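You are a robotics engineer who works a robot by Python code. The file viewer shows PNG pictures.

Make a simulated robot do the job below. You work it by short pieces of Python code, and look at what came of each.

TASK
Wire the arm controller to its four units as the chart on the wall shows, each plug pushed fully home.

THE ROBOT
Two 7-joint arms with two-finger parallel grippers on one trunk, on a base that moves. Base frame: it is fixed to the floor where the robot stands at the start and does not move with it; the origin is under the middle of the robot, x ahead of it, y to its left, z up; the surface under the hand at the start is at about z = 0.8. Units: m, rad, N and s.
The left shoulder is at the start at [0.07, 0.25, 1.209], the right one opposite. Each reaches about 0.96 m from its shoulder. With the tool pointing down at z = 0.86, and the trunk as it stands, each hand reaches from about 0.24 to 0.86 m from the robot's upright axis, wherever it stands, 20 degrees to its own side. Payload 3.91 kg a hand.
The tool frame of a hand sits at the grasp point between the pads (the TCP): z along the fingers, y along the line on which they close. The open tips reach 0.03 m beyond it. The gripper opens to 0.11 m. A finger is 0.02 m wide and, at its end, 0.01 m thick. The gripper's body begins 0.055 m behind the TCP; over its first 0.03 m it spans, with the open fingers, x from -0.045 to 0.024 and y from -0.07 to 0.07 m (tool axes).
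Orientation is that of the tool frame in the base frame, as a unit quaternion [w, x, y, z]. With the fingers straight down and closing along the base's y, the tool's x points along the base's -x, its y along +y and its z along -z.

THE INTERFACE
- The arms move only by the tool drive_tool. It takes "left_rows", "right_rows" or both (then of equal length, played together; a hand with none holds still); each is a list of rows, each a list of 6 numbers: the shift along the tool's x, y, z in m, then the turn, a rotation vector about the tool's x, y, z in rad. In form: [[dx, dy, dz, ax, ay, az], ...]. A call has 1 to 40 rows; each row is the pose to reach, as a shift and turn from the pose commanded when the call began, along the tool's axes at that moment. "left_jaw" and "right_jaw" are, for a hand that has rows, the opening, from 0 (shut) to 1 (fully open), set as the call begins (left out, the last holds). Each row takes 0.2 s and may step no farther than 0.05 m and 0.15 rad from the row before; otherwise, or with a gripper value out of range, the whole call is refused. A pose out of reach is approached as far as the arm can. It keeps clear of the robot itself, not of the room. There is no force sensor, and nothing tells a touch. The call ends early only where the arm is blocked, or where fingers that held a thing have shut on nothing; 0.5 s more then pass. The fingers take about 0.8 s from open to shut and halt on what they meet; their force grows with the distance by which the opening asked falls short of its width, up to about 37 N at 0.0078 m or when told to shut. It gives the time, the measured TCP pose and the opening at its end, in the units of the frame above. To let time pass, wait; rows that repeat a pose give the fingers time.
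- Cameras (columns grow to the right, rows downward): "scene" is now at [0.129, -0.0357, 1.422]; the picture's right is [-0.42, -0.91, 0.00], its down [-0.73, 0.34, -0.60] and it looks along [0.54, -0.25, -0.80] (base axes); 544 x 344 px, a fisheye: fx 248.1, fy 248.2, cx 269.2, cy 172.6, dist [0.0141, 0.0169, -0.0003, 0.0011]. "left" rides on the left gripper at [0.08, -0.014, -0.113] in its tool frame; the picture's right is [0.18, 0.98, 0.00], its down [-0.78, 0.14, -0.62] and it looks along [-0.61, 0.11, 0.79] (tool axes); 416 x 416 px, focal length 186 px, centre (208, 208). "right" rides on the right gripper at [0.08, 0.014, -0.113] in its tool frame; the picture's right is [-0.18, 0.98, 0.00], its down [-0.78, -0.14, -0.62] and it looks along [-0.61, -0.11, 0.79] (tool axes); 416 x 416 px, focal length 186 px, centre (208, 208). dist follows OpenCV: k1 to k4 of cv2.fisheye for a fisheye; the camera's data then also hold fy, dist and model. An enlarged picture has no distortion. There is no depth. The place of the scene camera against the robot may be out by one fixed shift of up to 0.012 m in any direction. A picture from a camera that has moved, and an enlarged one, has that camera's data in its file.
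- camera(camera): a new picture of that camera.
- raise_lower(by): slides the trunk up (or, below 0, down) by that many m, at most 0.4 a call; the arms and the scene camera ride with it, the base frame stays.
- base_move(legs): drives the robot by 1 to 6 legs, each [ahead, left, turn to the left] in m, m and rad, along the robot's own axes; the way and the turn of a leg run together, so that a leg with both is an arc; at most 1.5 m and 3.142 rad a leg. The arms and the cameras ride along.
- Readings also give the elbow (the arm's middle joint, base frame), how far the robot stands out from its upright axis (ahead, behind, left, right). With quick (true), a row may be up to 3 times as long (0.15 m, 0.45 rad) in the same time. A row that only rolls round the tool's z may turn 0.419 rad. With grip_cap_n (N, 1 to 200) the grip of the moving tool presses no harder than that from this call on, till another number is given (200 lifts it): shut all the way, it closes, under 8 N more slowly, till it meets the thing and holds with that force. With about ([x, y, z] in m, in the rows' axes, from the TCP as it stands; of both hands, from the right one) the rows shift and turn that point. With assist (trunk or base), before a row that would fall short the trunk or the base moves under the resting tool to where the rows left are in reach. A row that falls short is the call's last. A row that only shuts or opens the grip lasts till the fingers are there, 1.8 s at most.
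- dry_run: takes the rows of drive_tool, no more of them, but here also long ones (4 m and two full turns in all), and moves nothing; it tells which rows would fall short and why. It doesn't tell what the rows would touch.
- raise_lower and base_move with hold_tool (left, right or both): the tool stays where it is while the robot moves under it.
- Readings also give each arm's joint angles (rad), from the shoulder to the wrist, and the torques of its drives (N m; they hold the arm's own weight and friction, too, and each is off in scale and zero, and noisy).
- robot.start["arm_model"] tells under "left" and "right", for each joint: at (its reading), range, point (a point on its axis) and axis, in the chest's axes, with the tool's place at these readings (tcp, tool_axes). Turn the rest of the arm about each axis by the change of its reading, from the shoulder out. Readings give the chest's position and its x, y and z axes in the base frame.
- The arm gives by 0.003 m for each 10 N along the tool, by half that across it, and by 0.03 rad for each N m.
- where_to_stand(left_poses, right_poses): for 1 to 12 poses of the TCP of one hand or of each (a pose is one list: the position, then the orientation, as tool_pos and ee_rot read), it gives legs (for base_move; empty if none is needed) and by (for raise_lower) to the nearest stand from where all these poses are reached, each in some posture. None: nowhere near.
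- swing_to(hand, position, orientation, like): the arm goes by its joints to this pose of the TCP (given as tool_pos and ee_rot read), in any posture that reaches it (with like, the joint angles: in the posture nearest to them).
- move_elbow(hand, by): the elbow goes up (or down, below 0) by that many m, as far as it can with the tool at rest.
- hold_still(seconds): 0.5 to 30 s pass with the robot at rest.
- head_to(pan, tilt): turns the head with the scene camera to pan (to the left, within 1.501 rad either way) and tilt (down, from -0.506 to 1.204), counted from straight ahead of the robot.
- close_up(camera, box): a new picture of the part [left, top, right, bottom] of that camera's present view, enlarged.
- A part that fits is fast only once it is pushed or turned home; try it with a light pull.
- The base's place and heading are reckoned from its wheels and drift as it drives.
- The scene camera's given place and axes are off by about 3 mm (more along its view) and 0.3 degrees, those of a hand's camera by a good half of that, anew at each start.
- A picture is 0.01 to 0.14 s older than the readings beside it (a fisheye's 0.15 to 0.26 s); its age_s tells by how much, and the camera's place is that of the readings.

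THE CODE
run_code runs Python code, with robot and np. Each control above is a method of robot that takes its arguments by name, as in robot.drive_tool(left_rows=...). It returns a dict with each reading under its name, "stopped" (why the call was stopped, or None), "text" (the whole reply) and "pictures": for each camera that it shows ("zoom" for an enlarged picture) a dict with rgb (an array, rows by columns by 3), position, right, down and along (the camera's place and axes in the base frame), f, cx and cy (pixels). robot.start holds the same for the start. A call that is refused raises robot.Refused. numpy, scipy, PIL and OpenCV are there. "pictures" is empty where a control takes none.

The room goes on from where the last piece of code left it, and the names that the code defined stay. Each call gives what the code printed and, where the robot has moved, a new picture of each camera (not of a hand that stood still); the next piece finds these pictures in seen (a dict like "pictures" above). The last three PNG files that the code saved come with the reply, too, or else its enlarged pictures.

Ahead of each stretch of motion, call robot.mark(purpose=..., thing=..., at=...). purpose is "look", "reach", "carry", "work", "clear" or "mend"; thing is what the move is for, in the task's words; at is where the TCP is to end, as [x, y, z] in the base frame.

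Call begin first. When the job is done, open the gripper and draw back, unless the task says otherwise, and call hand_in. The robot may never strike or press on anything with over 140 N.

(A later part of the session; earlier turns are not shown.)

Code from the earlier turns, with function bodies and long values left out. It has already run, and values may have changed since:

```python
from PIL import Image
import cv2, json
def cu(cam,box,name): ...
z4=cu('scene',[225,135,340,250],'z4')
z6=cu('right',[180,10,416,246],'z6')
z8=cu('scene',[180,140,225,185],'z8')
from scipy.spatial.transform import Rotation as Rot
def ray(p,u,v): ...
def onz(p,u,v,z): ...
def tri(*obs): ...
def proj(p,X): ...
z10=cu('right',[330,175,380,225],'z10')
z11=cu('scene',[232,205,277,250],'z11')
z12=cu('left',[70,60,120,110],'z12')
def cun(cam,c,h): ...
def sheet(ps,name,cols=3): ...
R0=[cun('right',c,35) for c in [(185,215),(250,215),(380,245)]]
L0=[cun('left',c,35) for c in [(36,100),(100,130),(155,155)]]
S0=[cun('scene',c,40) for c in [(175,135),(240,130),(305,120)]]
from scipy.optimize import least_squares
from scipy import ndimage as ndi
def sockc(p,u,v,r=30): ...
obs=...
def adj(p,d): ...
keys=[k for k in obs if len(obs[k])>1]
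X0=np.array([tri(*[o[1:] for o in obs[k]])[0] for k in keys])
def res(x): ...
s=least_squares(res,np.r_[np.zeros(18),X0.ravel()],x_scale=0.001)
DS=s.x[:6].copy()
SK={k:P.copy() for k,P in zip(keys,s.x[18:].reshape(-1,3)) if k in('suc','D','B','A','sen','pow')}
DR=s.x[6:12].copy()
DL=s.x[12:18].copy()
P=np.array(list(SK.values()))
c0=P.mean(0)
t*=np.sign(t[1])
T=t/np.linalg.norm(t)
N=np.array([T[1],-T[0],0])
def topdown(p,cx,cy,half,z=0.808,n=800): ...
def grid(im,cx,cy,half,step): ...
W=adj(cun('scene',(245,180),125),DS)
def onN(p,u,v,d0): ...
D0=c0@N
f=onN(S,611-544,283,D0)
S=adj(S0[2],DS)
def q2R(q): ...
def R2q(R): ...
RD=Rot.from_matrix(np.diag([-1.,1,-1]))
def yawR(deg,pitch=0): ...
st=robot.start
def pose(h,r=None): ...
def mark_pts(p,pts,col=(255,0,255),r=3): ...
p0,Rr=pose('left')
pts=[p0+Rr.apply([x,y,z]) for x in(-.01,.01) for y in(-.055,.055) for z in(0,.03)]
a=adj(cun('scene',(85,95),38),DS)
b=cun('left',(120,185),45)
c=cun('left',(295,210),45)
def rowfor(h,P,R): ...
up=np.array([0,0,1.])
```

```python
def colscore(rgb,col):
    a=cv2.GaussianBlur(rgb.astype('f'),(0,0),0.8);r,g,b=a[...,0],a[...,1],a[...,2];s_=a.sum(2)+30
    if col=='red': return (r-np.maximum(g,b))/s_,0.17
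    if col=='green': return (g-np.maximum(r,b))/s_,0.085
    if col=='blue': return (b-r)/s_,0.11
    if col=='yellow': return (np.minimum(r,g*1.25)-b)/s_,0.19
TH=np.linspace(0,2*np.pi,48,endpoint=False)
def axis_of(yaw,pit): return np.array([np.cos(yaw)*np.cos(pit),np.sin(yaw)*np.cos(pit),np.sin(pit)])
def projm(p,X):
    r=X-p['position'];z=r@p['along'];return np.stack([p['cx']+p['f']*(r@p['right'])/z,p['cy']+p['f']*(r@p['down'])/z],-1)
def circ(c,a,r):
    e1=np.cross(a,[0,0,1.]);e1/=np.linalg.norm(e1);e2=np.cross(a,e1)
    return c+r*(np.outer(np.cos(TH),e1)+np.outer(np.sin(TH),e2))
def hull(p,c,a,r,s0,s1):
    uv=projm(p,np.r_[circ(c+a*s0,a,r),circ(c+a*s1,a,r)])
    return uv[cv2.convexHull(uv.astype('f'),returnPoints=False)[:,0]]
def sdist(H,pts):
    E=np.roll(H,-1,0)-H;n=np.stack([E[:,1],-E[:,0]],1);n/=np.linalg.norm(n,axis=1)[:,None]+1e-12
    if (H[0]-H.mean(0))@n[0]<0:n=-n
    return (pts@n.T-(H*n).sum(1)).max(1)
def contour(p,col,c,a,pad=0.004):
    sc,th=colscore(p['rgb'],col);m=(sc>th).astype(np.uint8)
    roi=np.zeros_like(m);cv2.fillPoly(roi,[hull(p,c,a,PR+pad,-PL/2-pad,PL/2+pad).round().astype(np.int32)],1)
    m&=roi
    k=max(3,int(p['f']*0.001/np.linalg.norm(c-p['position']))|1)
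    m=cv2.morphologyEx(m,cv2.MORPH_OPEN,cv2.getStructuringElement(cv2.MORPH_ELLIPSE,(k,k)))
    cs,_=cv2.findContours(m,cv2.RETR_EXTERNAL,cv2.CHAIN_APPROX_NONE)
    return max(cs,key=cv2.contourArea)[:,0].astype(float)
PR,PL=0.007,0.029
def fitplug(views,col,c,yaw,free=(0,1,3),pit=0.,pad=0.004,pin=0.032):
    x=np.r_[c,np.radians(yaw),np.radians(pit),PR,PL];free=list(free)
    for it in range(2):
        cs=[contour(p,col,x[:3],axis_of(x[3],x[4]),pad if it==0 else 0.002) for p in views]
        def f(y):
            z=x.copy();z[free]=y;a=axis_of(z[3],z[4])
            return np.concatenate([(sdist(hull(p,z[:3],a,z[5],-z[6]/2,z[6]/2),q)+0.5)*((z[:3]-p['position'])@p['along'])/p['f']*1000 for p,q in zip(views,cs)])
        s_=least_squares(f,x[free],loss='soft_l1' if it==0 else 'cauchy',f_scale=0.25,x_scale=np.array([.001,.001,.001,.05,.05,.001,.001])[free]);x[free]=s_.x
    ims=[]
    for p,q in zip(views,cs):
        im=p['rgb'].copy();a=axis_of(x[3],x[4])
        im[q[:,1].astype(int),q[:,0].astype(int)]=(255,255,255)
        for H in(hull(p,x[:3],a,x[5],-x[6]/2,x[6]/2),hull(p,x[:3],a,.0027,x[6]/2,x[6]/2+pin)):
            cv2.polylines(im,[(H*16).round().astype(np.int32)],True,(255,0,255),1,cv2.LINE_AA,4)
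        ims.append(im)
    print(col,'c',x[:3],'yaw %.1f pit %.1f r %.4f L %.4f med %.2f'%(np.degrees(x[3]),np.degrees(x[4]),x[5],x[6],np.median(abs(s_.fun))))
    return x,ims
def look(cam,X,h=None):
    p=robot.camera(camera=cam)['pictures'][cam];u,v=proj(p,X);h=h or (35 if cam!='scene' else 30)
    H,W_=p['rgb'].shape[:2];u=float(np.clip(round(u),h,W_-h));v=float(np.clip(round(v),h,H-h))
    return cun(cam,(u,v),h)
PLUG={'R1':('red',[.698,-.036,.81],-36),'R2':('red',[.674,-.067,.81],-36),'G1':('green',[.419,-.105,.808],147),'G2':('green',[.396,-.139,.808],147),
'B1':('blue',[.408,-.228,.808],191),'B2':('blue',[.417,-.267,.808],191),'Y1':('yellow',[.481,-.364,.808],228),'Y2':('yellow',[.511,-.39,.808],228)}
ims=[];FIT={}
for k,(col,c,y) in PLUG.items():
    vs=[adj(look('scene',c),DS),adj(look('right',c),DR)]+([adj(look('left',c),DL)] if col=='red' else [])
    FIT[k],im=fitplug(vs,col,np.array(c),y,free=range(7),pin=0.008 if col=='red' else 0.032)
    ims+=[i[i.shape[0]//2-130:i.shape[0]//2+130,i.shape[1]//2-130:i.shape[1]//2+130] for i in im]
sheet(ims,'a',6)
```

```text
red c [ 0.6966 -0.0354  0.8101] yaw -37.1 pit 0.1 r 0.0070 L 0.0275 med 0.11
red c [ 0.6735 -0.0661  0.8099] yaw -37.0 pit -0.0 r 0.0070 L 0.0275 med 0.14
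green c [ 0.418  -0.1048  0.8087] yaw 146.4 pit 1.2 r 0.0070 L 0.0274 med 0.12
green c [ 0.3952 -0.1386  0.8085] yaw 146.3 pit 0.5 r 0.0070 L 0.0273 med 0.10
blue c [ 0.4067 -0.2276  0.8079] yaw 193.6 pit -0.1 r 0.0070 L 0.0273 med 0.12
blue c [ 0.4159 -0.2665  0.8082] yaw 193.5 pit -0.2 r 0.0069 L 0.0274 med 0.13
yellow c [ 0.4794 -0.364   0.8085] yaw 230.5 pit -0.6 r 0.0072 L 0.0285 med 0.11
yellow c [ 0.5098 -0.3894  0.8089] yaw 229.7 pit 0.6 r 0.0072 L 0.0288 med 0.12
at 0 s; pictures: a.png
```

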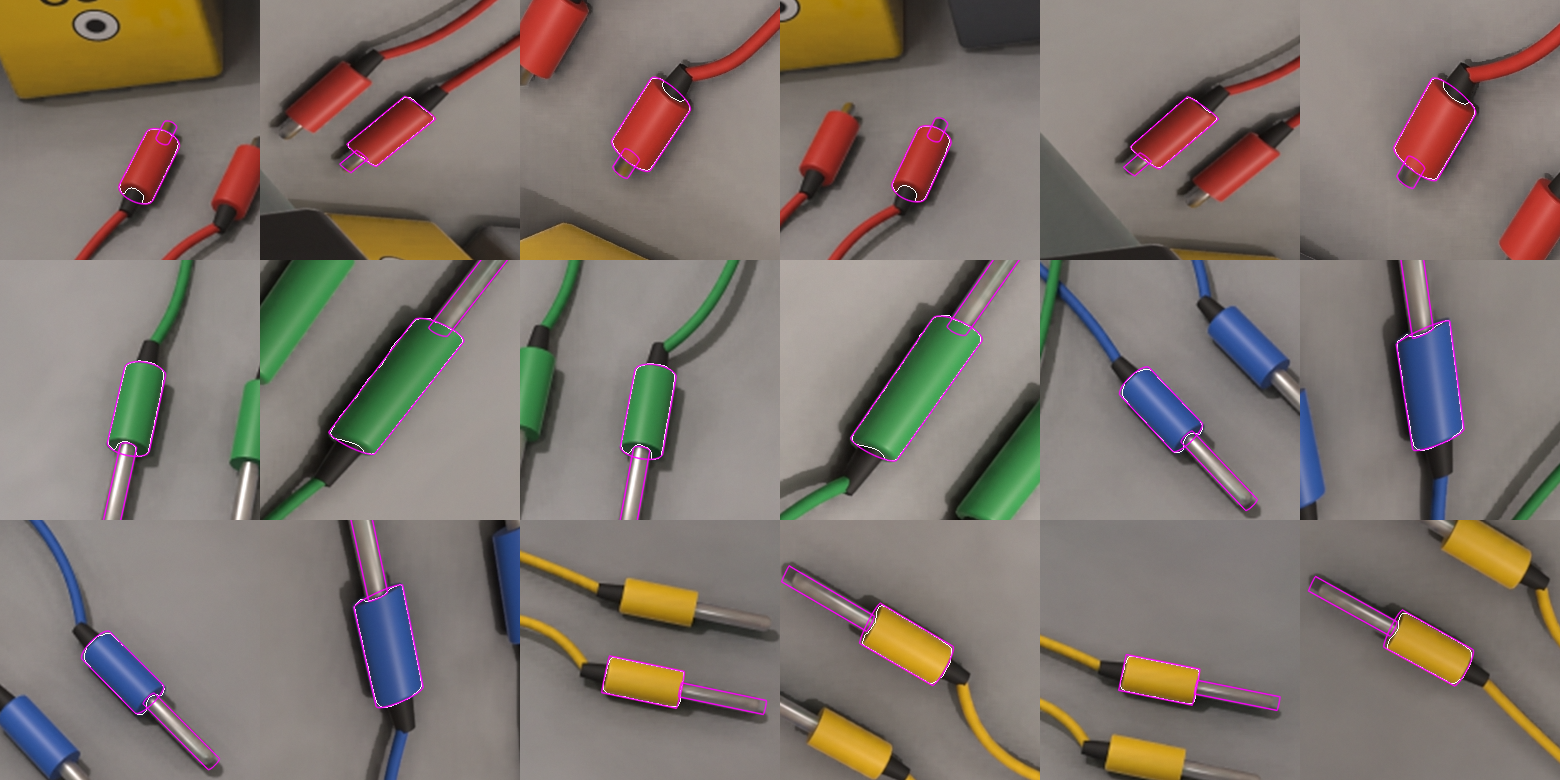

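```python
PL=0.0276;PITCH=-12.;YN=float(np.degrees(np.arctan2(N[1],N[0])))
CMD={h:dict(p=np.array(robot.start[h+'_tool_pos']),yaw=0.,pit=0.) for h in('left','right')}
def bez(P,s):
    P=[np.array(q,float) for q in P]
    while len(P)>1:P=[a+(b-a)*s for a,b in zip(P,P[1:])]
    return P[0]
def ease(s,e=0.3):
    s=min(max(s,0),1);v=1/(1-e)
    return v*s*s/2/e if s<e else (1-v*(1-s)**2/2/e if s>1-e else v*(s-e/2))
def plan(h,pts,yaw=None,pit=None,n=None,vmax=0.04,turn=(0,1),e=0.3):
    c=CMD[h];yaw=c['yaw'] if yaw is None else yaw;pit=c['pit'] if pit is None else pit
    ss=np.linspace(0,1,200);B=np.array([bez([c['p']]+list(pts),s_) for s_ in ss]);L=np.r_[0,np.cumsum(np.linalg.norm(np.diff(B,axis=0),axis=1))]+ss*1e-9
    for m in range(n or 2,41):
        out=[]
        for i in range(1,m+1):
            l=ease(i/m,e)*L[-1];w=ease((i/m-turn[0])/(turn[1]-turn[0]),0.15)
            out.append((np.array([np.interp(l,L,B[:,j]) for j in range(3)]),c['yaw']+(yaw-c['yaw'])*w,c['pit']+(pit-c['pit'])*w))
        seq=[(c['p'],c['yaw'],c['pit'])]+out
        if all(np.linalg.norm(a[0]-b[0])<=vmax and (yawR(*a[1:]).inv()*yawR(*b[1:])).magnitude()<0.147 for a,b in zip(seq,seq[1:])): return out
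    raise Exception('too long')
def rows_of(h,path):
    c=CMD[h];Ri=yawR(c['yaw'],c['pit']).inv()
    return [list(map(float,np.r_[Ri.apply(P-c['p']),(Ri*yawR(y,p)).as_rotvec()])) for P,y,p in path]
def ypr(R):
    return (R*RD.inv()).as_euler('ZYX',degrees=True)
def report(h,r):
    P,R=pose(h,r);c=CMD[h]
    print('t',r['t'],'stop',r['stopped'],'pos',P,'err mm(N,T,z)',np.round(np.array([N,T,up])@(P-c['p'])*1000,1),'ypr',np.round(ypr(R),2),'cmd',round(c['yaw'],2),round(c['pit'],2),'w',r[h+'_gripper_width'])
    print('   q',r[h+'_joint angles'],'tq',r[h+'_joint torques'],'elbow',r[h+'_elbow'])
def go(h,path,jaw=None,check=True,**kw):
    global st
    rows=rows_of(h,path)
    if check:
        d=robot.dry_run(**{h+'_rows':rows})['text']
        if 'every row is in reach' not in d: raise Exception(d)
    a={h+'_rows':rows};a.update(kw)
    if jaw is not None:a[h+'_jaw']=jaw/0.11
    st=robot.drive_tool(**a)
    CMD[h]=dict(p=path[-1][0].copy(),yaw=path[-1][1],pit=path[-1][2]);report(h,st)
    if st['stopped']: raise Exception(st['text'])
    return st
def here(h,n=1): c=CMD[h];return [(c['p'],c['yaw'],c['pit'])]*n
GZ=0.0262
def grasp_tcp(c,yaw):
    a=axis_of(np.radians(yaw),0);return np.array(c)-0.0015*a-yawR(yaw,PITCH).apply([0,0,GZ])
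def L_(v): return [round(float(x),4) for x in v]
G=grasp_tcp(FIT['R2'][:3],-37.)
robot.mark(purpose='reach',thing='red lead, first plug',at=L_(G))
Hh=G+up*0.035
go('left',plan('left',[np.array([0.66,0.05,1.08]),Hh+up*0.09,Hh],-37.,PITCH,turn=(0,.85)),jaw=0.03)
v=look('left',FIT['R2'][:3],45)
x,im=fitplug([v],'red',FIT['R2'][:3],-37,pin=.008)
x2,im2=fitplug([v,adj(look('right',FIT['R2'][:3]),DR)],'red',FIT['R2'][:3],-37,pin=.008,free=range(5))
sheet(im+im2,'a')
```

```text
t 3.9 stop None pos [ 0.6673 -0.0586  0.8697] err mm(N,T,z) [-1.5  3.  -0.8] ypr [-36.95 -11.84   0.08] cmd -37.0 -12.0 w 0.0305
   q [1.237, 0.141, -1.456, 1.251, 1.143, -1.342, 0.466] tq [28.02, -2.57, 11.27, 1.59, -0.05, -0.15, -0.23] elbow [0.4485, 0.2832, 1.0786]
red c [ 0.6712 -0.0637  0.8099] yaw -37.1 pit 0.0 r 0.0070 L 0.0276 med 0.20
red c [ 0.6738 -0.0656  0.8092] yaw -37.0 pit -0.3 r 0.0070 L 0.0276 med 0.20
at 4 s; pictures: scene, left, a.png
```

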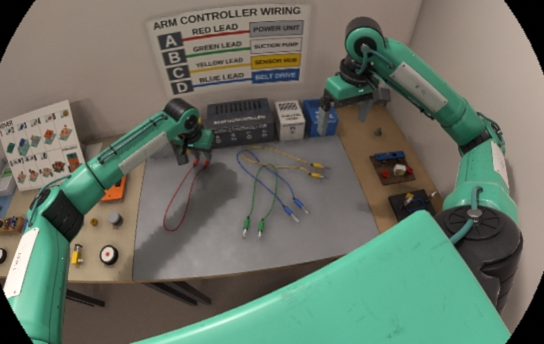

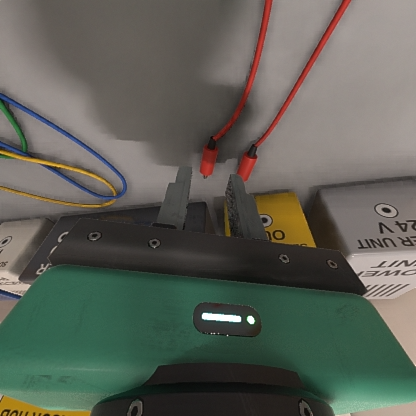

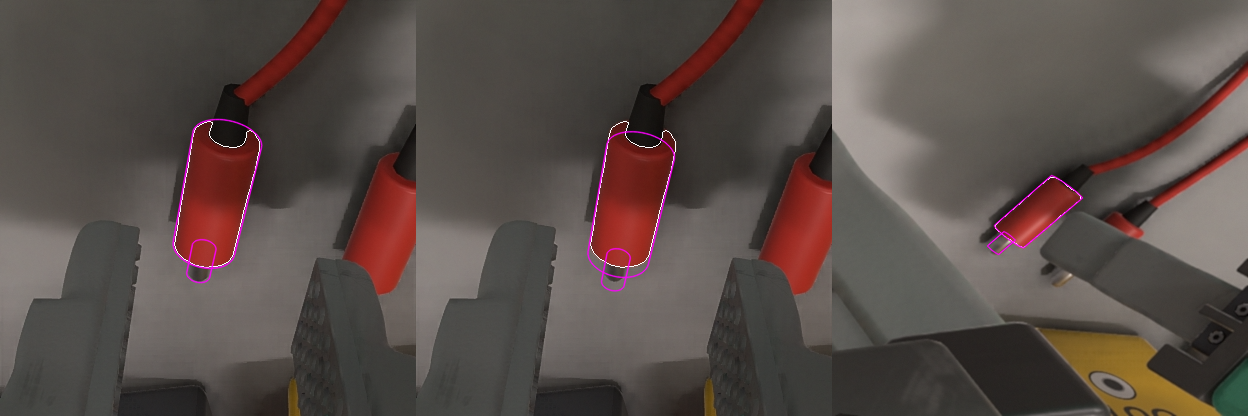

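```python
print(st['text'])
def fing_pts(h,r=None):
    r=r or st;P,R=pose(h,r);w=r[h+'_gripper_width']/2
    return [P+R.apply([x,y,z]) for x in(-.009,.009) for y in(-w,w) for z in(.03,)]
F=fing_pts('left');cF=np.mean(F,0)
a=adj(look('right',cF),DR);b=adj(look('scene',cF),DS);c=look('left',cF,45)
def big(im,c,h=100,s=3):
    u,v=int(c[0]),int(c[1]);im=np.pad(im,((h,h),(h,h),(0,0)));return cv2.resize(im[v:v+2*h,u:u+2*h],None,fx=s,fy=s,interpolation=cv2.INTER_CUBIC)
sheet([big(mark_pts(a,F,r=2),proj(a,cF)),big(mark_pts(b,F,r=2),proj(b,cF)),big(mark_pts(c,F,r=2),proj(c,cF),150,2)],'a')
P,R=pose('left');print(R.inv().apply(c['position']-P),R.inv().apply(c['along']),R.inv().apply(c['right']))
P,R=pose('left',robot.start);c_=robot.start['pictures']['left'];print(R.inv().apply(c_['position']-P),R.inv().apply(c_['along']),R.inv().apply(c_['right']))
V1={k:look('left',SK[k]) for k in('pow','sen','suc')}
sheet([mark_pts(V1[k],[SK[k]]) for k in V1],'b')
```

```text
t: 3.9
left_tool_pos: [0.6673, -0.0586, 0.8697]
left_ee_rot: [0.098, 0.315, 0.943, -0.032]
left_gripper_width: 0.0305
left_joint angles: [1.237, 0.141, -1.456, 1.251, 1.143, -1.342, 0.466]
left_joint torques: [28.02, -2.57, 11.27, 1.59, -0.05, -0.15, -0.23]
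left_elbow: [0.4485, 0.2832, 1.0786]
right_tool_pos: [0.4415, -0.3746, 1.0761]
right_ee_rot: [-0.001, 0.0, 1.0, 0.001]
right_gripper_width: 0.1103
right_joint angles: [0.871, 1.187, -0.562, 2.183, -1.581, 1.99, -2.274]
right_joint torques: [12.3, 9.82, 7.45, 0.04, -0.06, 0.0, 0.13]
right_elbow: [0.2031, -0.6165, 1.1187]
left joints allow a turn about the tool's z of: [3.491, -2.967]
trunk travel left (down, up): [-0.644, 0.296]
robot x, y, heading: [-0.002, -0.0031, -0.001]
stands out: [0.711, 0.29, 0.359, 0.704]
chest position: [0.0046, -0.002, 1.2087]
chest axes: [[1.0, 0.0, -0.0038], [0.0, 1.0, 0.0016], [0.0038, -0.0016, 1.0]]
head pan, tilt: [-0.438, 0.927]
[ 0.0797 -0.0154 -0.1122] [-0.6042  0.1079  0.7895] [0.1761 0.9844 0.0002]
[ 0.0792 -0.0145 -0.1126] [-0.6055  0.1077  0.7885] [0.1768 0.9843 0.0014]
at 4 s; pictures: a.png, b.png
```

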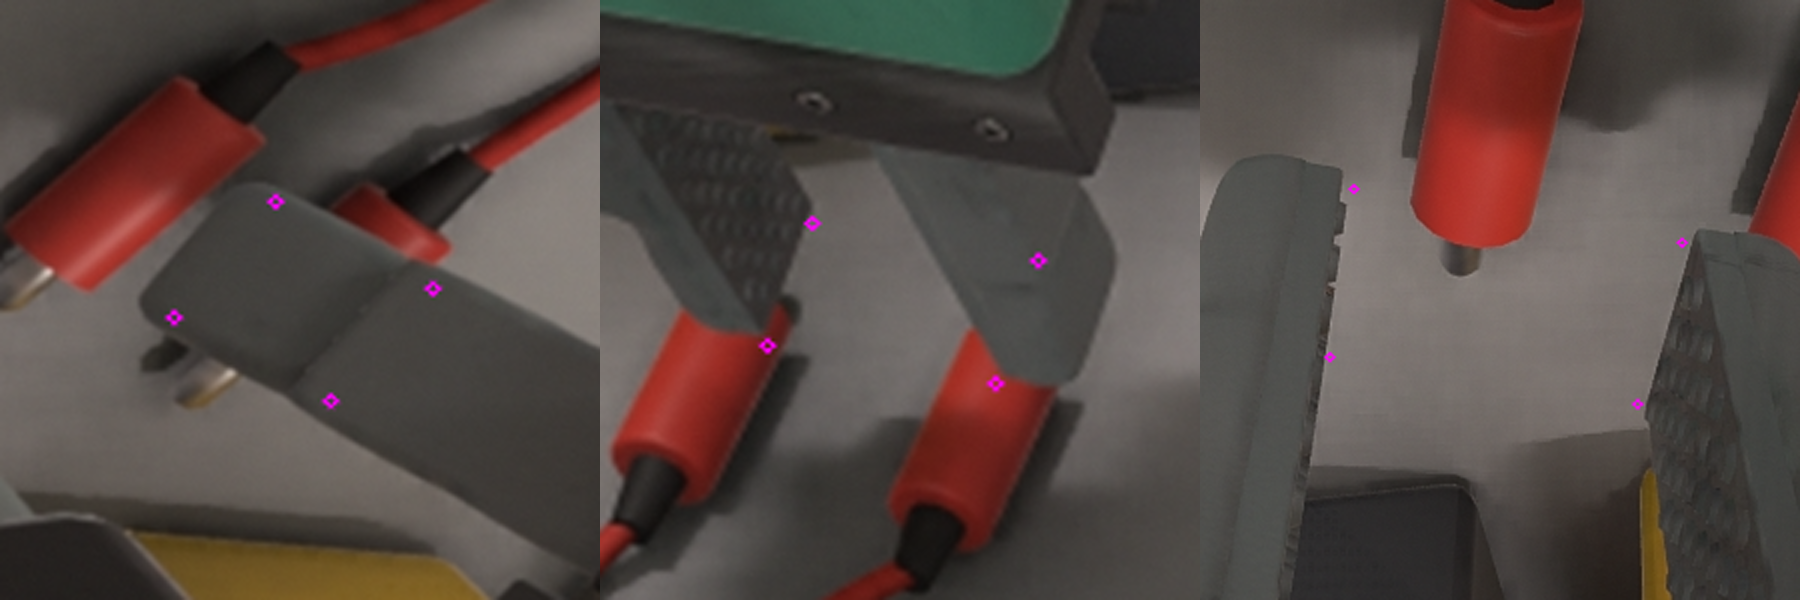

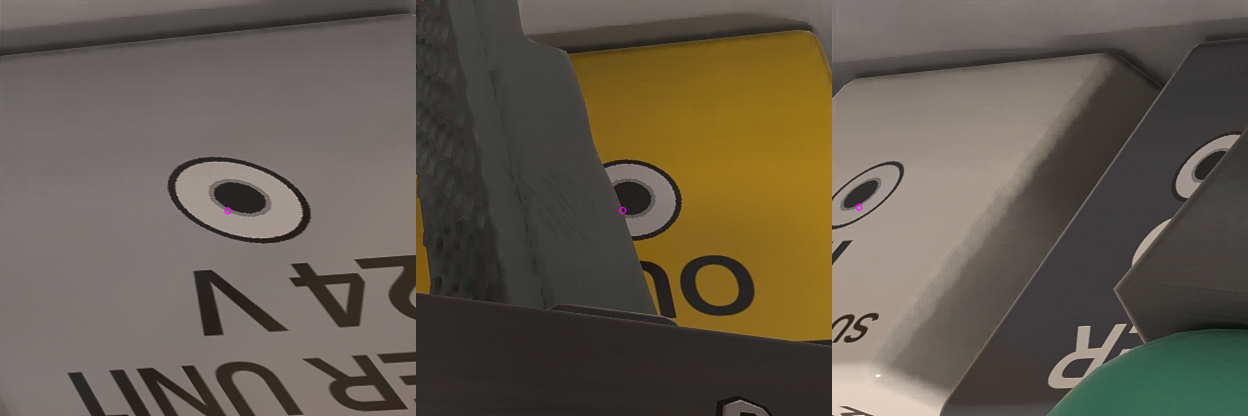

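```python
def rectface(p,X,half=0.016,n=321):
    g=np.linspace(half,-half,n);Z,Y=np.meshgrid(g,g,indexing='ij')
    uv=projm(p,X+Y[...,None]*T+Z[...,None]*up)
    return cv2.remap(p['rgb'],uv[...,0].astype('f'),uv[...,1].astype('f'),cv2.INTER_CUBIC)
def fitsock(p,X,R0=0.0080,search=0.006):
    im=rectface(p,X);g=cv2.GaussianBlur(im.astype('f').mean(2),(0,0),1.5);g=np.log(g+20)
    ang=np.linspace(0,2*np.pi,90,endpoint=False);cs,sn=np.cos(ang),np.sin(ang);r0=R0*1e4
    def samp(cx,cy,r): return ndi.map_coordinates(g,[cy+r*sn,cx+r*cs],order=1,mode='nearest')
    best=(-1e9,);k=int(search*1e4)
    for cx in range(160-k,161+k,2):
        for cy in range(160-k,161+k,2):
            sc=np.clip(samp(cx,cy,r0-4)-samp(cx,cy,r0+3),-.1,.4).sum()+0.5*np.clip(samp(cx,cy,48)-samp(cx,cy,24),-.1,.6).sum()
            if sc>best[0]:best=(sc,cx,cy)
    _,cx,cy=best;rs=np.arange(r0-9,r0+9,0.5)
    Pm=np.array([samp(cx,cy,r-1)-samp(cx,cy,r+1) for r in rs]);j=Pm.argmax(0);ok=(Pm.max(0)>0.35*np.percentile(Pm.max(0),85))&(j>0)&(j<len(rs)-1)
    px,py=cx+rs[j][ok]*cs[ok],cy+rs[j][ok]*sn[ok]
    s_=least_squares(lambda y:np.r_[np.hypot(px-y[0],py-y[1])-y[2],0.5*(y[2]-r0)],[cx,cy,r0],loss='cauchy',f_scale=1)
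    cx,cy,r=s_.x;im=im.copy()
    cv2.circle(im,(int(cx*16),int(cy*16)),int(r*16),(255,0,255),1,cv2.LINE_AA,4);cv2.circle(im,(int(cx*16),int(cy*16)),32,(255,0,255),1,cv2.LINE_AA,4)
    return X+(160-cx)*1e-4*T+(160-cy)*1e-4*up,r*1e-4,int((abs(s_.fun)<1.5).sum()),im
NTZ=np.array([N,T,up])
def socks(cam,names,off=np.zeros(3),h=None,**kw):
    out={};ims=[]
    for k in names:
        p=look(cam,SK[k]+off,h);X,r,n,im=fitsock(p,SK[k]+off,**kw);out[k]=(p['position'],X,n);ims.append(im)
        print(k,'d mm',np.round(NTZ@(X-SK[k])*1000,2),'r %.2f n %d'%(r*1000,n))
    return out,ims
def shift_from(rays,prior=np.zeros(3),sig=0.004,rot=0.002):
    # rays: list of (camera position, point on ray, map point); returns map shift in the present arm frame
    def f(y):
        o_=[]
        for o,X,M in rays:
            d=Rot.from_rotvec(y[3:]).apply(X-o);l=np.linalg.norm(d);o_+=list(np.cross(M+y[:3]-o,d/l)/(0.0001+0.0005*l))
        return np.r_[o_,(y[:3]-prior)/sig,y[3:]/rot]
    s_=least_squares(f,np.zeros(6),x_scale=.001);C=np.linalg.inv(s_.jac.T@s_.jac)
    print('shift NTz mm',np.round(NTZ@s_.x[:3]*1000,2),'+-',np.round(np.sqrt(np.diag(NTZ@C[:3,:3]@NTZ.T))*1000,2),'rot',s_.x[3:],'cost %.1f'%s_.cost)
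    return s_.x
o,ims=socks('left',['pow','sen','suc','D']);sheet(ims,'a',4)
rays=[(o[k][0],o[k][1],SK[k]) for k in o]+[(v['position'],x[:3],FIT['R2'][:3])]
shift_from(rays);shift_from(rays,rot=1e-5)
fitplug([v],'red',x[:3],-37,pin=.008,free=(0,1,2,3));
```

```text
pow d mm [ 0.    2.54 -2.25] r 8.24 n 91
sen d mm [ 0.    1.46 -2.42] r 8.22 n 55
suc d mm [-0.   -2.25 -3.49] r 8.31 n 71
D d mm [ 0.   -1.52 -3.04] r 8.23 n 51
shift NTz mm [-1.75  1.1  -1.34] +- [0.31 0.28 0.37] rot [-0.0018  0.0005  0.0006] cost 1.6
shift NTz mm [-1.72  1.3  -1.48] +- [0.16 0.12 0.16] rot [-0.  0.  0.] cost 5.8
red c [ 0.6731 -0.0649  0.8069] yaw -37.1 pit 0.0 r 0.0070 L 0.0276 med 0.09
at 4 s; pictures: a.png
```

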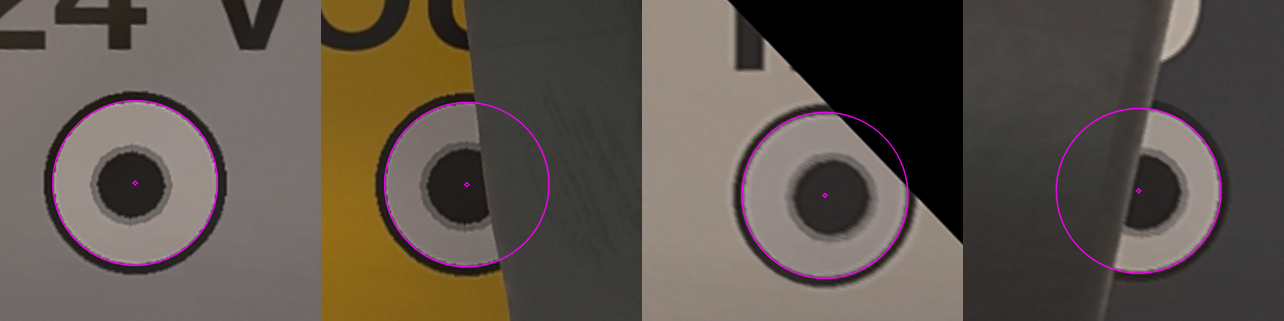

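```python
CAMOFF={'left':np.array([0.0795,-0.015,-0.1124]),'right':np.array([0.080,0.0147,-0.1165])}
def meas(h):
    P,R=pose(h);c=robot.camera(camera=h)['pictures'][h]
    return (P+c['position']-R.apply(CAMOFF[h]))/2
def sync(h): CMD[h]['p']=meas(h)
sync('left')
x,_=fitplug([v],'red',np.array([.6722,-.0643,.808]),-37,pin=.008)
G=grasp_tcp(x[:3],-37.)
go('left',plan('left',[G],n=5))
F=fing_pts('left');cF=np.mean(F,0)
a=adj(look('right',cF),DR);b=adj(look('scene',cF),DS);c=look('left',cF,45)
sheet([big(mark_pts(a,F,r=2),proj(a,cF)),big(mark_pts(b,F,r=2),proj(b,cF)),big(mark_pts(c,F,r=2),proj(c,cF),150,2)],'a')
x3,im=fitplug([c],'red',x[:3],-37,pin=.008,free=(0,1,2,3));x3,im=fitplug([c,v],'red',x[:3],-37,pin=.008,free=range(7));
```

```text
red c [ 0.6723 -0.0644  0.808 ] yaw -37.1 pit 0.0 r 0.0070 L 0.0276 med 0.10
t 5.2 stop None pos [ 0.6668 -0.0619  0.8354] err mm(N,T,z) [ 0.5 -1.6  1.8] ypr [-36.95 -11.84   0.08] cmd -37.0 -12.0 w 0.0305
   q [1.204, 0.124, -1.489, 1.206, 1.126, -1.285, 0.456] tq [27.6, -2.54, 11.86, 1.41, -0.01, -0.01, -0.28] elbow [0.4421, 0.2793, 1.0655]
red c [ 0.674  -0.0641  0.8078] yaw -36.9 pit 0.0 r 0.0070 L 0.0276 med 0.11
red c [ 0.6582 -0.0563  0.8309] yaw -38.0 pit 5.1 r 0.0058 L 0.0233 med 0.22
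at 5 s; pictures: scene, left, a.png
```

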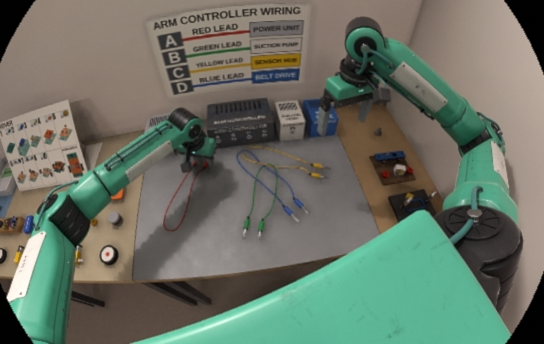

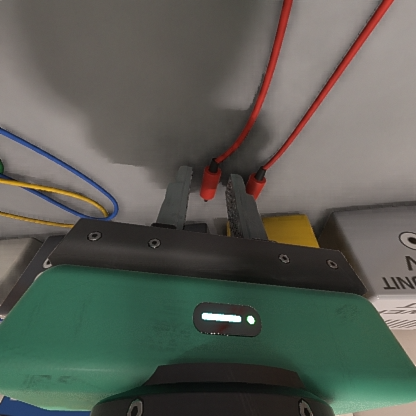

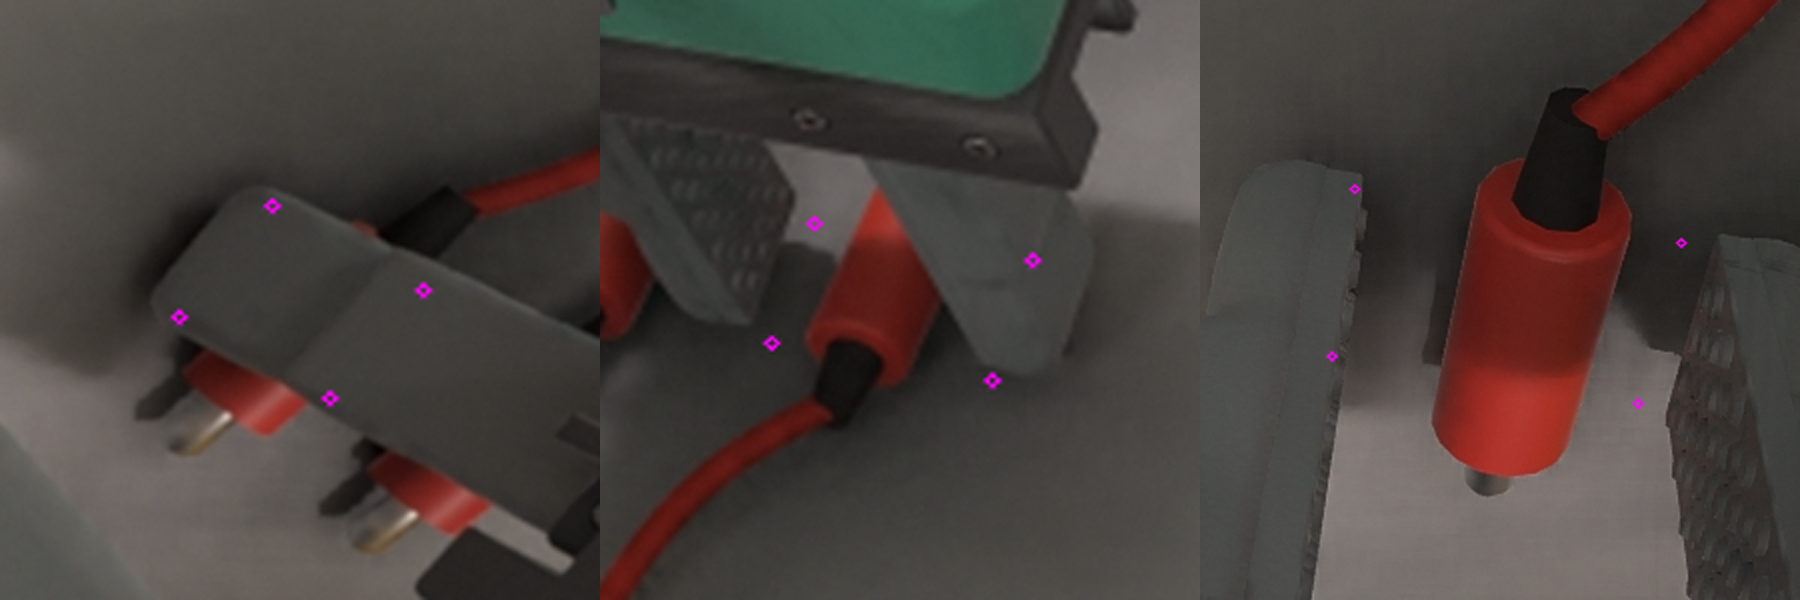

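```python
CAMOFF['left']=np.array([0.0797,-0.0156,-0.1122])
P,R=pose('left');print(R.inv().apply(c['position']-P),R.inv().apply(c['along']),R.inv().apply(c['right']))
CAMAX={}
def setax(h,al,ri):
    al=np.array(al)/np.linalg.norm(al);ri=np.array(ri)-al*(al@ri);ri/=np.linalg.norm(ri);CAMAX[h]=np.array([ri,np.cross(al,ri),al])
setax('left',[-0.6048,0.1078,0.789],[0.1764,0.9843,0.0008])
def toolR(h,p): return Rot.align_vectors(np.array([p['right'],p['down'],p['along']]),CAMAX[h])[0]
_look=look
def look(cam,X,h=None):
    p=_look(cam,X,h)
    if cam in LIVE:
        p=dict(p);p['given']=p['position'];p['R']=toolR(cam,p);p['tcp']=CMD[cam]['p'].copy();p['position']=p['tcp']+p['R'].apply(CAMOFF[cam])
    return p
LIVE={'left'}
def intool(p,x):
    c_=p['R'].inv().apply(x[:3]-p['tcp']);a_=p['R'].inv().apply(axis_of(x[3],x[4]));print('   plug in tool mm',np.round(c_*1000,2),'axis',a_);return c_,a_
c=look('left',x[:3],35)
x3,im=fitplug([c],'red',x[:3],-37,pin=.008,free=(0,1,2,3));intool(c,x3);print(c['given']-c['position'])
o,ims=socks('left',['pow'],R0=0.0081)
shift_from([(o[k][0],o[k][1],SK[k]) for k in o]+[(c['position'],x3[:3],FIT['R2'][:3])])
sheet(im+ims,'a')
```

```text
[ 0.0804 -0.0134 -0.1133] [-0.6057  0.1074  0.7884] [0.1775 0.9841 0.0024]
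red c [ 0.6733 -0.0645  0.8051] yaw -37.0 pit 0.0 r 0.0070 L 0.0276 med 0.11
   plug in tool mm [-1.71  0.45 29.54] axis [-0.9785 -0.0011  0.2064]
[0.0007 0.0005 0.0028]
pow d mm [-0.    3.41 -4.48] r 8.24 n 55
shift NTz mm [-1.89  1.69 -3.35] +- [0.36 0.4  0.45] rot [ 0.0002 -0.0003 -0.0004] cost 0.6
at 5 s; pictures: a.png
```

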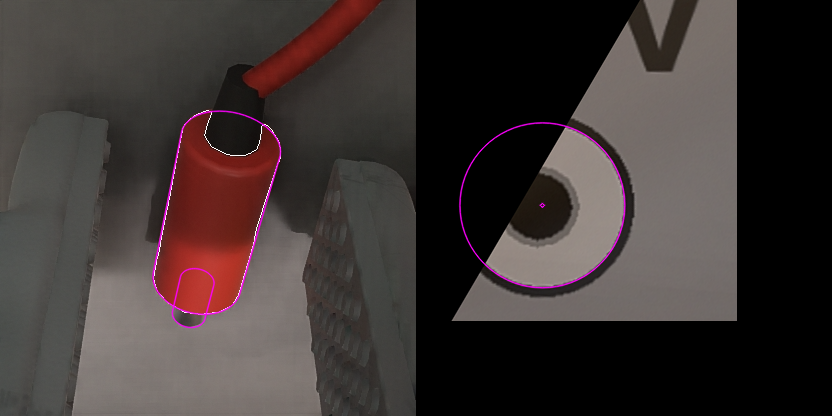

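```python
go('left',plan('left',[CMD['left']['p']-up*0.0015],n=1))
c=look('left',x[:3],35)
x3,im=fitplug([c],'red',x[:3],-37,pin=.008,free=(0,1,2,3));intool(c,x3)
go('left',here('left'),jaw=0)
c=look('left',x[:3],35)
x4,im2=fitplug([c],'red',x3[:3],-37,pin=.008,free=(0,1,3));intool(c,x4)
cF=x[:3];a=adj(look('right',cF),DR);b=adj(look('scene',cF),DS)
sheet(im+im2+[big(a['rgb'],proj(a,cF),s=2),big(b['rgb'],proj(b,cF),s=2)],'a',4)
```

```text
t 5.7 stop None pos [ 0.6673 -0.0621  0.8328] err mm(N,T,z) [ 1.  -1.6  0.7] ypr [-36.95 -11.84   0.08] cmd -37.0 -12.0 w 0.0305
   q [1.203, 0.122, -1.491, 1.201, 1.124, -1.281, 0.454] tq [26.85, -3.52, 11.78, 1.62, -0.22, 0.03, -0.25] elbow [0.4432, 0.2761, 1.0657]
red c [ 0.6733 -0.0642  0.8056] yaw -36.9 pit 0.0 r 0.0070 L 0.0276 med 0.10
   plug in tool mm [-1.91  0.75 27.5 ] axis [-0.9785 -0.001   0.2064]
t 6.4 stop None pos [ 0.6669 -0.0616  0.8325] err mm(N,T,z) [ 0.5 -1.3  0.4] ypr [-37.05 -11.76  -0.05] cmd -37.0 -12.0 w 0.0127
   q [1.201, 0.122, -1.491, 1.201, 1.124, -1.283, 0.454] tq [26.97, -2.52, 11.25, 1.59, -0.01, -0.13, -0.33] elbow [0.4432, 0.2761, 1.0657]
red c [ 0.6727 -0.0651  0.8056] yaw -37.3 pit 0.0 r 0.0070 L 0.0276 med 0.30
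   plug in tool mm [-2.08 -0.4  27.52] axis [-0.9787 -0.008   0.2051]
at 6 s; pictures: scene, left, a.png
```

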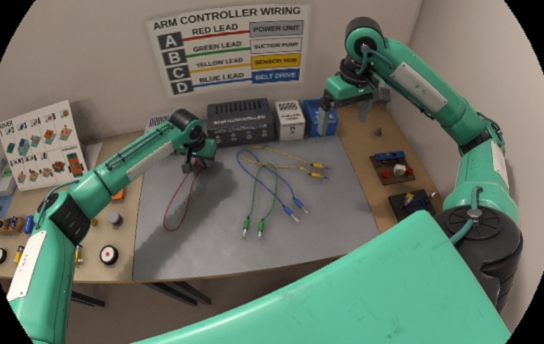

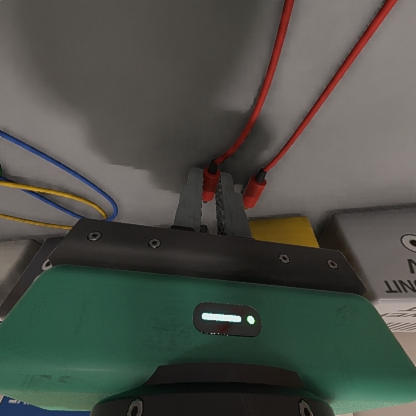

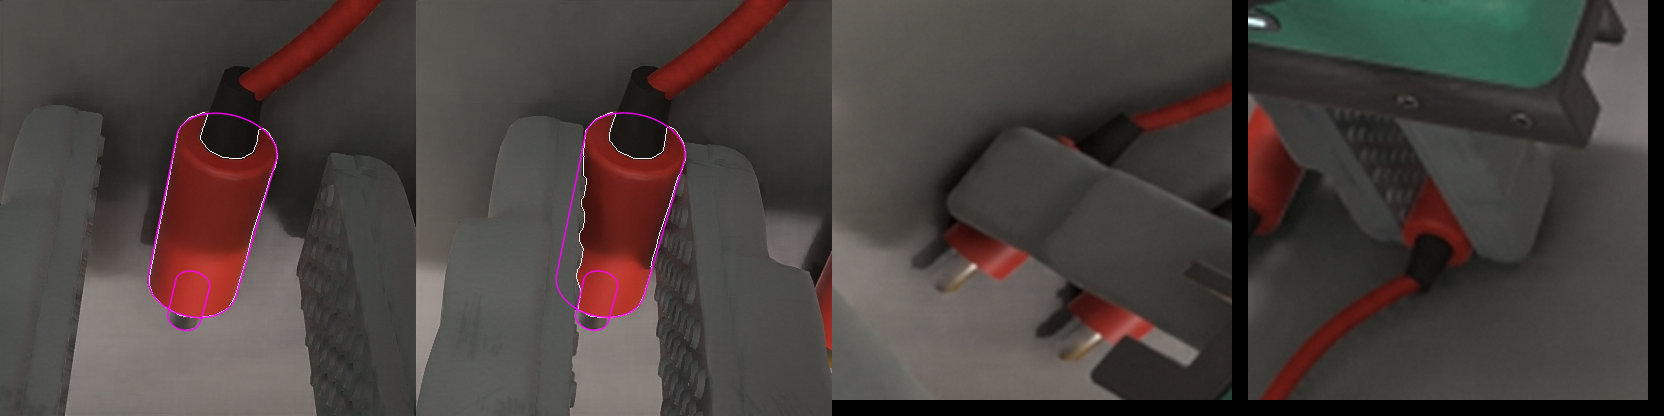

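```python
SH={'left':NTZ.T@np.array([-0.0019,0.0015,-0.0029])}
x4,_=fitplug([c],'red',onz(c,*proj(c,x4[:3]),0.807),-37,pin=.008,free=(0,1));CT,AT=intool(c,x4);CT[1]=-0.0005
REF=c
def home_tcp(h,k,sh=None):
    sh=SH[h] if sh is None else sh
    return SK[k]+sh-0.014*N-yawR(YN,PITCH).apply(CT)
Hm=home_tcp('left','A');Pre=Hm-N*(0.008+0.006)
robot.mark(purpose='carry',thing='red lead plug to controller socket A',at=L_(Pre))
p0=CMD['left']['p']
go('left',plan('left',[p0+up*0.035,Pre-N*0.03+up*0.003,Pre],YN,n=9,turn=(.15,.85)))
def preview(h,k,others,pin):
    o,ims=socks(h,others+[k],SH[h],R0=0.00812)
    y=shift_from([(o[j][0],o[j][1],SK[j]) for j in o if o[j][2]>22],SH[h])
    R=yawR(CMD[h]['yaw'],CMD[h]['pit']);tip=CMD[h]['p']+R.apply(CT+AT*(0.014+pin))
    c=look(h,tip-N*0.012,35);cc=c['tcp']+c['R'].apply(CT);a=c['R'].apply(AT);im=c['rgb'].copy();im=cv2.resize(im,None,fx=2,fy=2,interpolation=cv2.INTER_CUBIC)
    raw=im.copy()
    for H in(hull(c,cc,a,PR,-PL/2,PL/2),hull(c,cc,a,.0027,PL/2,PL/2+pin)): cv2.polylines(im,[((H*2+.5)*16).round().astype(np.int32)],True,(255,0,255),1,cv2.LINE_AA,4)
    for r in(.0033,.00812): cv2.polylines(im,[((projm(c,circ(SK[k]+y[:3],N,r))*2+.5)*16).round().astype(np.int32)],True,(0,255,255),1,cv2.LINE_AA,4)
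    tip=cc+a*(0.014+pin);d=NTZ@(SK[k]+y[:3]-tip);print('socket - tip (N,T,z) mm',np.round(d*1000,2),'axis NTz',NTZ@a)
    sheet([raw,im],'a');b=adj(look('scene',SK[k]-N*0.025),DS);sheet(ims+[big(b['rgb'],proj(b,SK[k]-N*0.025),80,2)],'b',5)
    return y[:3],d
y,d=preview('left','A',['sen','B','C'],0.008)
```

```text
red c [ 0.6715 -0.0645  0.807 ] yaw -37.0 pit 0.0 r 0.0070 L 0.0276 med 0.34
   plug in tool mm [-1.1  -0.61 25.9 ] axis [-0.9787 -0.003   0.2051]
t 8.5 stop None pos [ 0.6858 -0.1188  0.866 ] err mm(N,T,z) [ 1.2 -2.4  0.5] ypr [-16.06 -11.83  -0.07] cmd -15.95 -12.0 w 0.0127
   q [1.239, -0.056, -1.44, 1.019, 1.061, -1.372, 0.801] tq [27.5, -3.71, 10.45, 1.92, -0.13, -0.14, -0.18] elbow [0.4462, 0.2074, 1.0826]
sen d mm [-1.9   0.76 -2.42] r 8.16 n 91
B d mm [-1.9   0.95 -2.33] r 8.11 n 91
C d mm [-1.9   1.37 -2.16] r 8.10 n 91
A d mm [-1.9   0.65 -2.41] r 8.14 n 39
shift NTz mm [-1.48  0.66 -2.71] +- [0.32 0.39 0.34] rot [-0.0002  0.0001 -0.0012] cost 1.1
socket - tip (N,T,z) mm [ 6.47 -0.86  0.19] axis NTz [ 1.     -0.0008  0.0009]
at 9 s; pictures: scene, left, a.png, b.png
```

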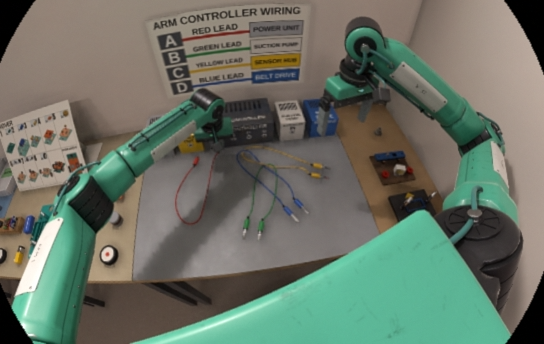

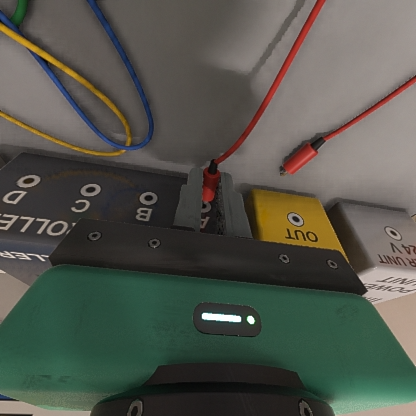

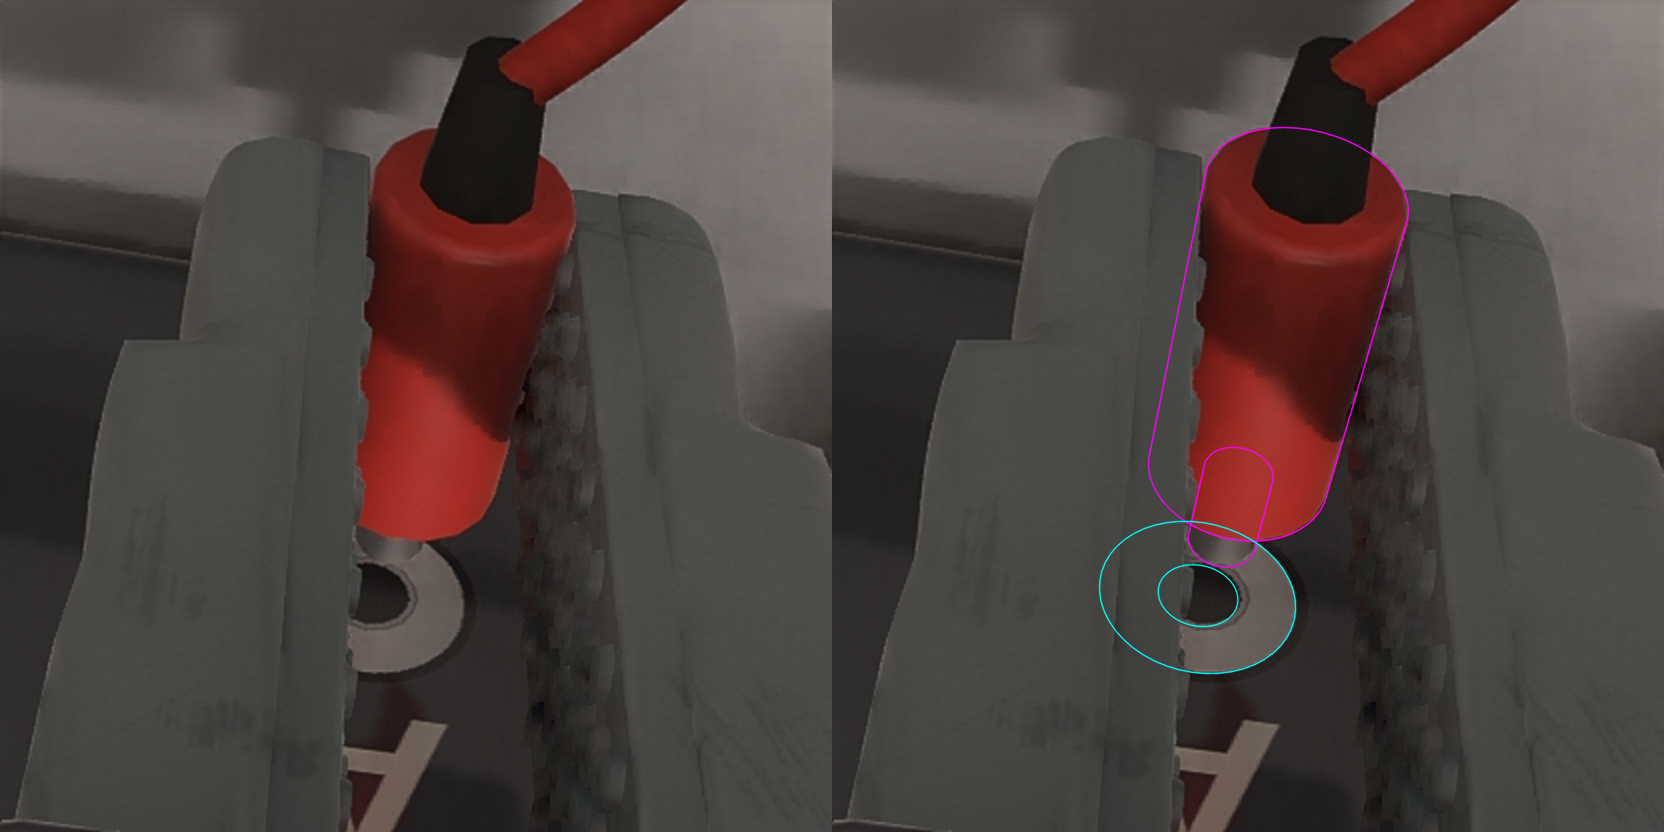

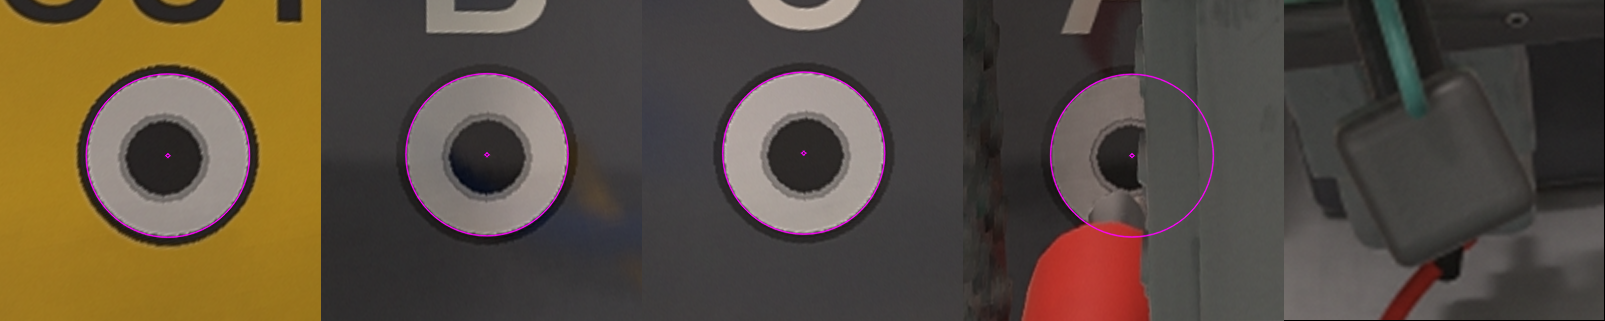

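```python
SH['left']=y;Hm=home_tcp('left','A')
robot.mark(purpose='work',thing='push red plug home in socket A',at=L_(Hm))
go('left',plan('left',[Hm-N*0.013,Hm-N*0.011,Hm-N*0.004],n=4))
y,d=preview('left','A',['sen','B','C'],0.008)
```

```text
t 9.7 stop None pos [ 0.6937 -0.1216  0.867 ] err mm(N,T,z) [-0.9 -2.1  1.3] ypr [-15.85 -11.42   0.32] cmd -15.95 -12.0 w 0.0126
   q [1.243, -0.084, -1.433, 0.955, 1.066, -1.367, 0.768] tq [30.13, -5.5, 11.53, 1.74, -0.52, 0.71, -0.35] elbow [0.4459, 0.1947, 1.086]
sen d mm [-1.48 -0.06 -1.13] r 8.12 n 91
B d mm [-1.48  1.05 -0.76] r 8.04 n 91
C d mm [-1.48  1.99 -0.5 ] r 8.02 n 91
A d mm [-1.48  0.33 -0.93] r 8.09 n 34
shift NTz mm [-0.14  0.42 -2.09] +- [0.31 0.37 0.32] rot [ 0.0001  0.     -0.0022] cost 2.2
socket - tip (N,T,z) mm [-2.48 -0.4   0.77] axis NTz [ 1.      0.0022 -0.0048]
at 10 s; pictures: scene, left, a.png, b.png
```

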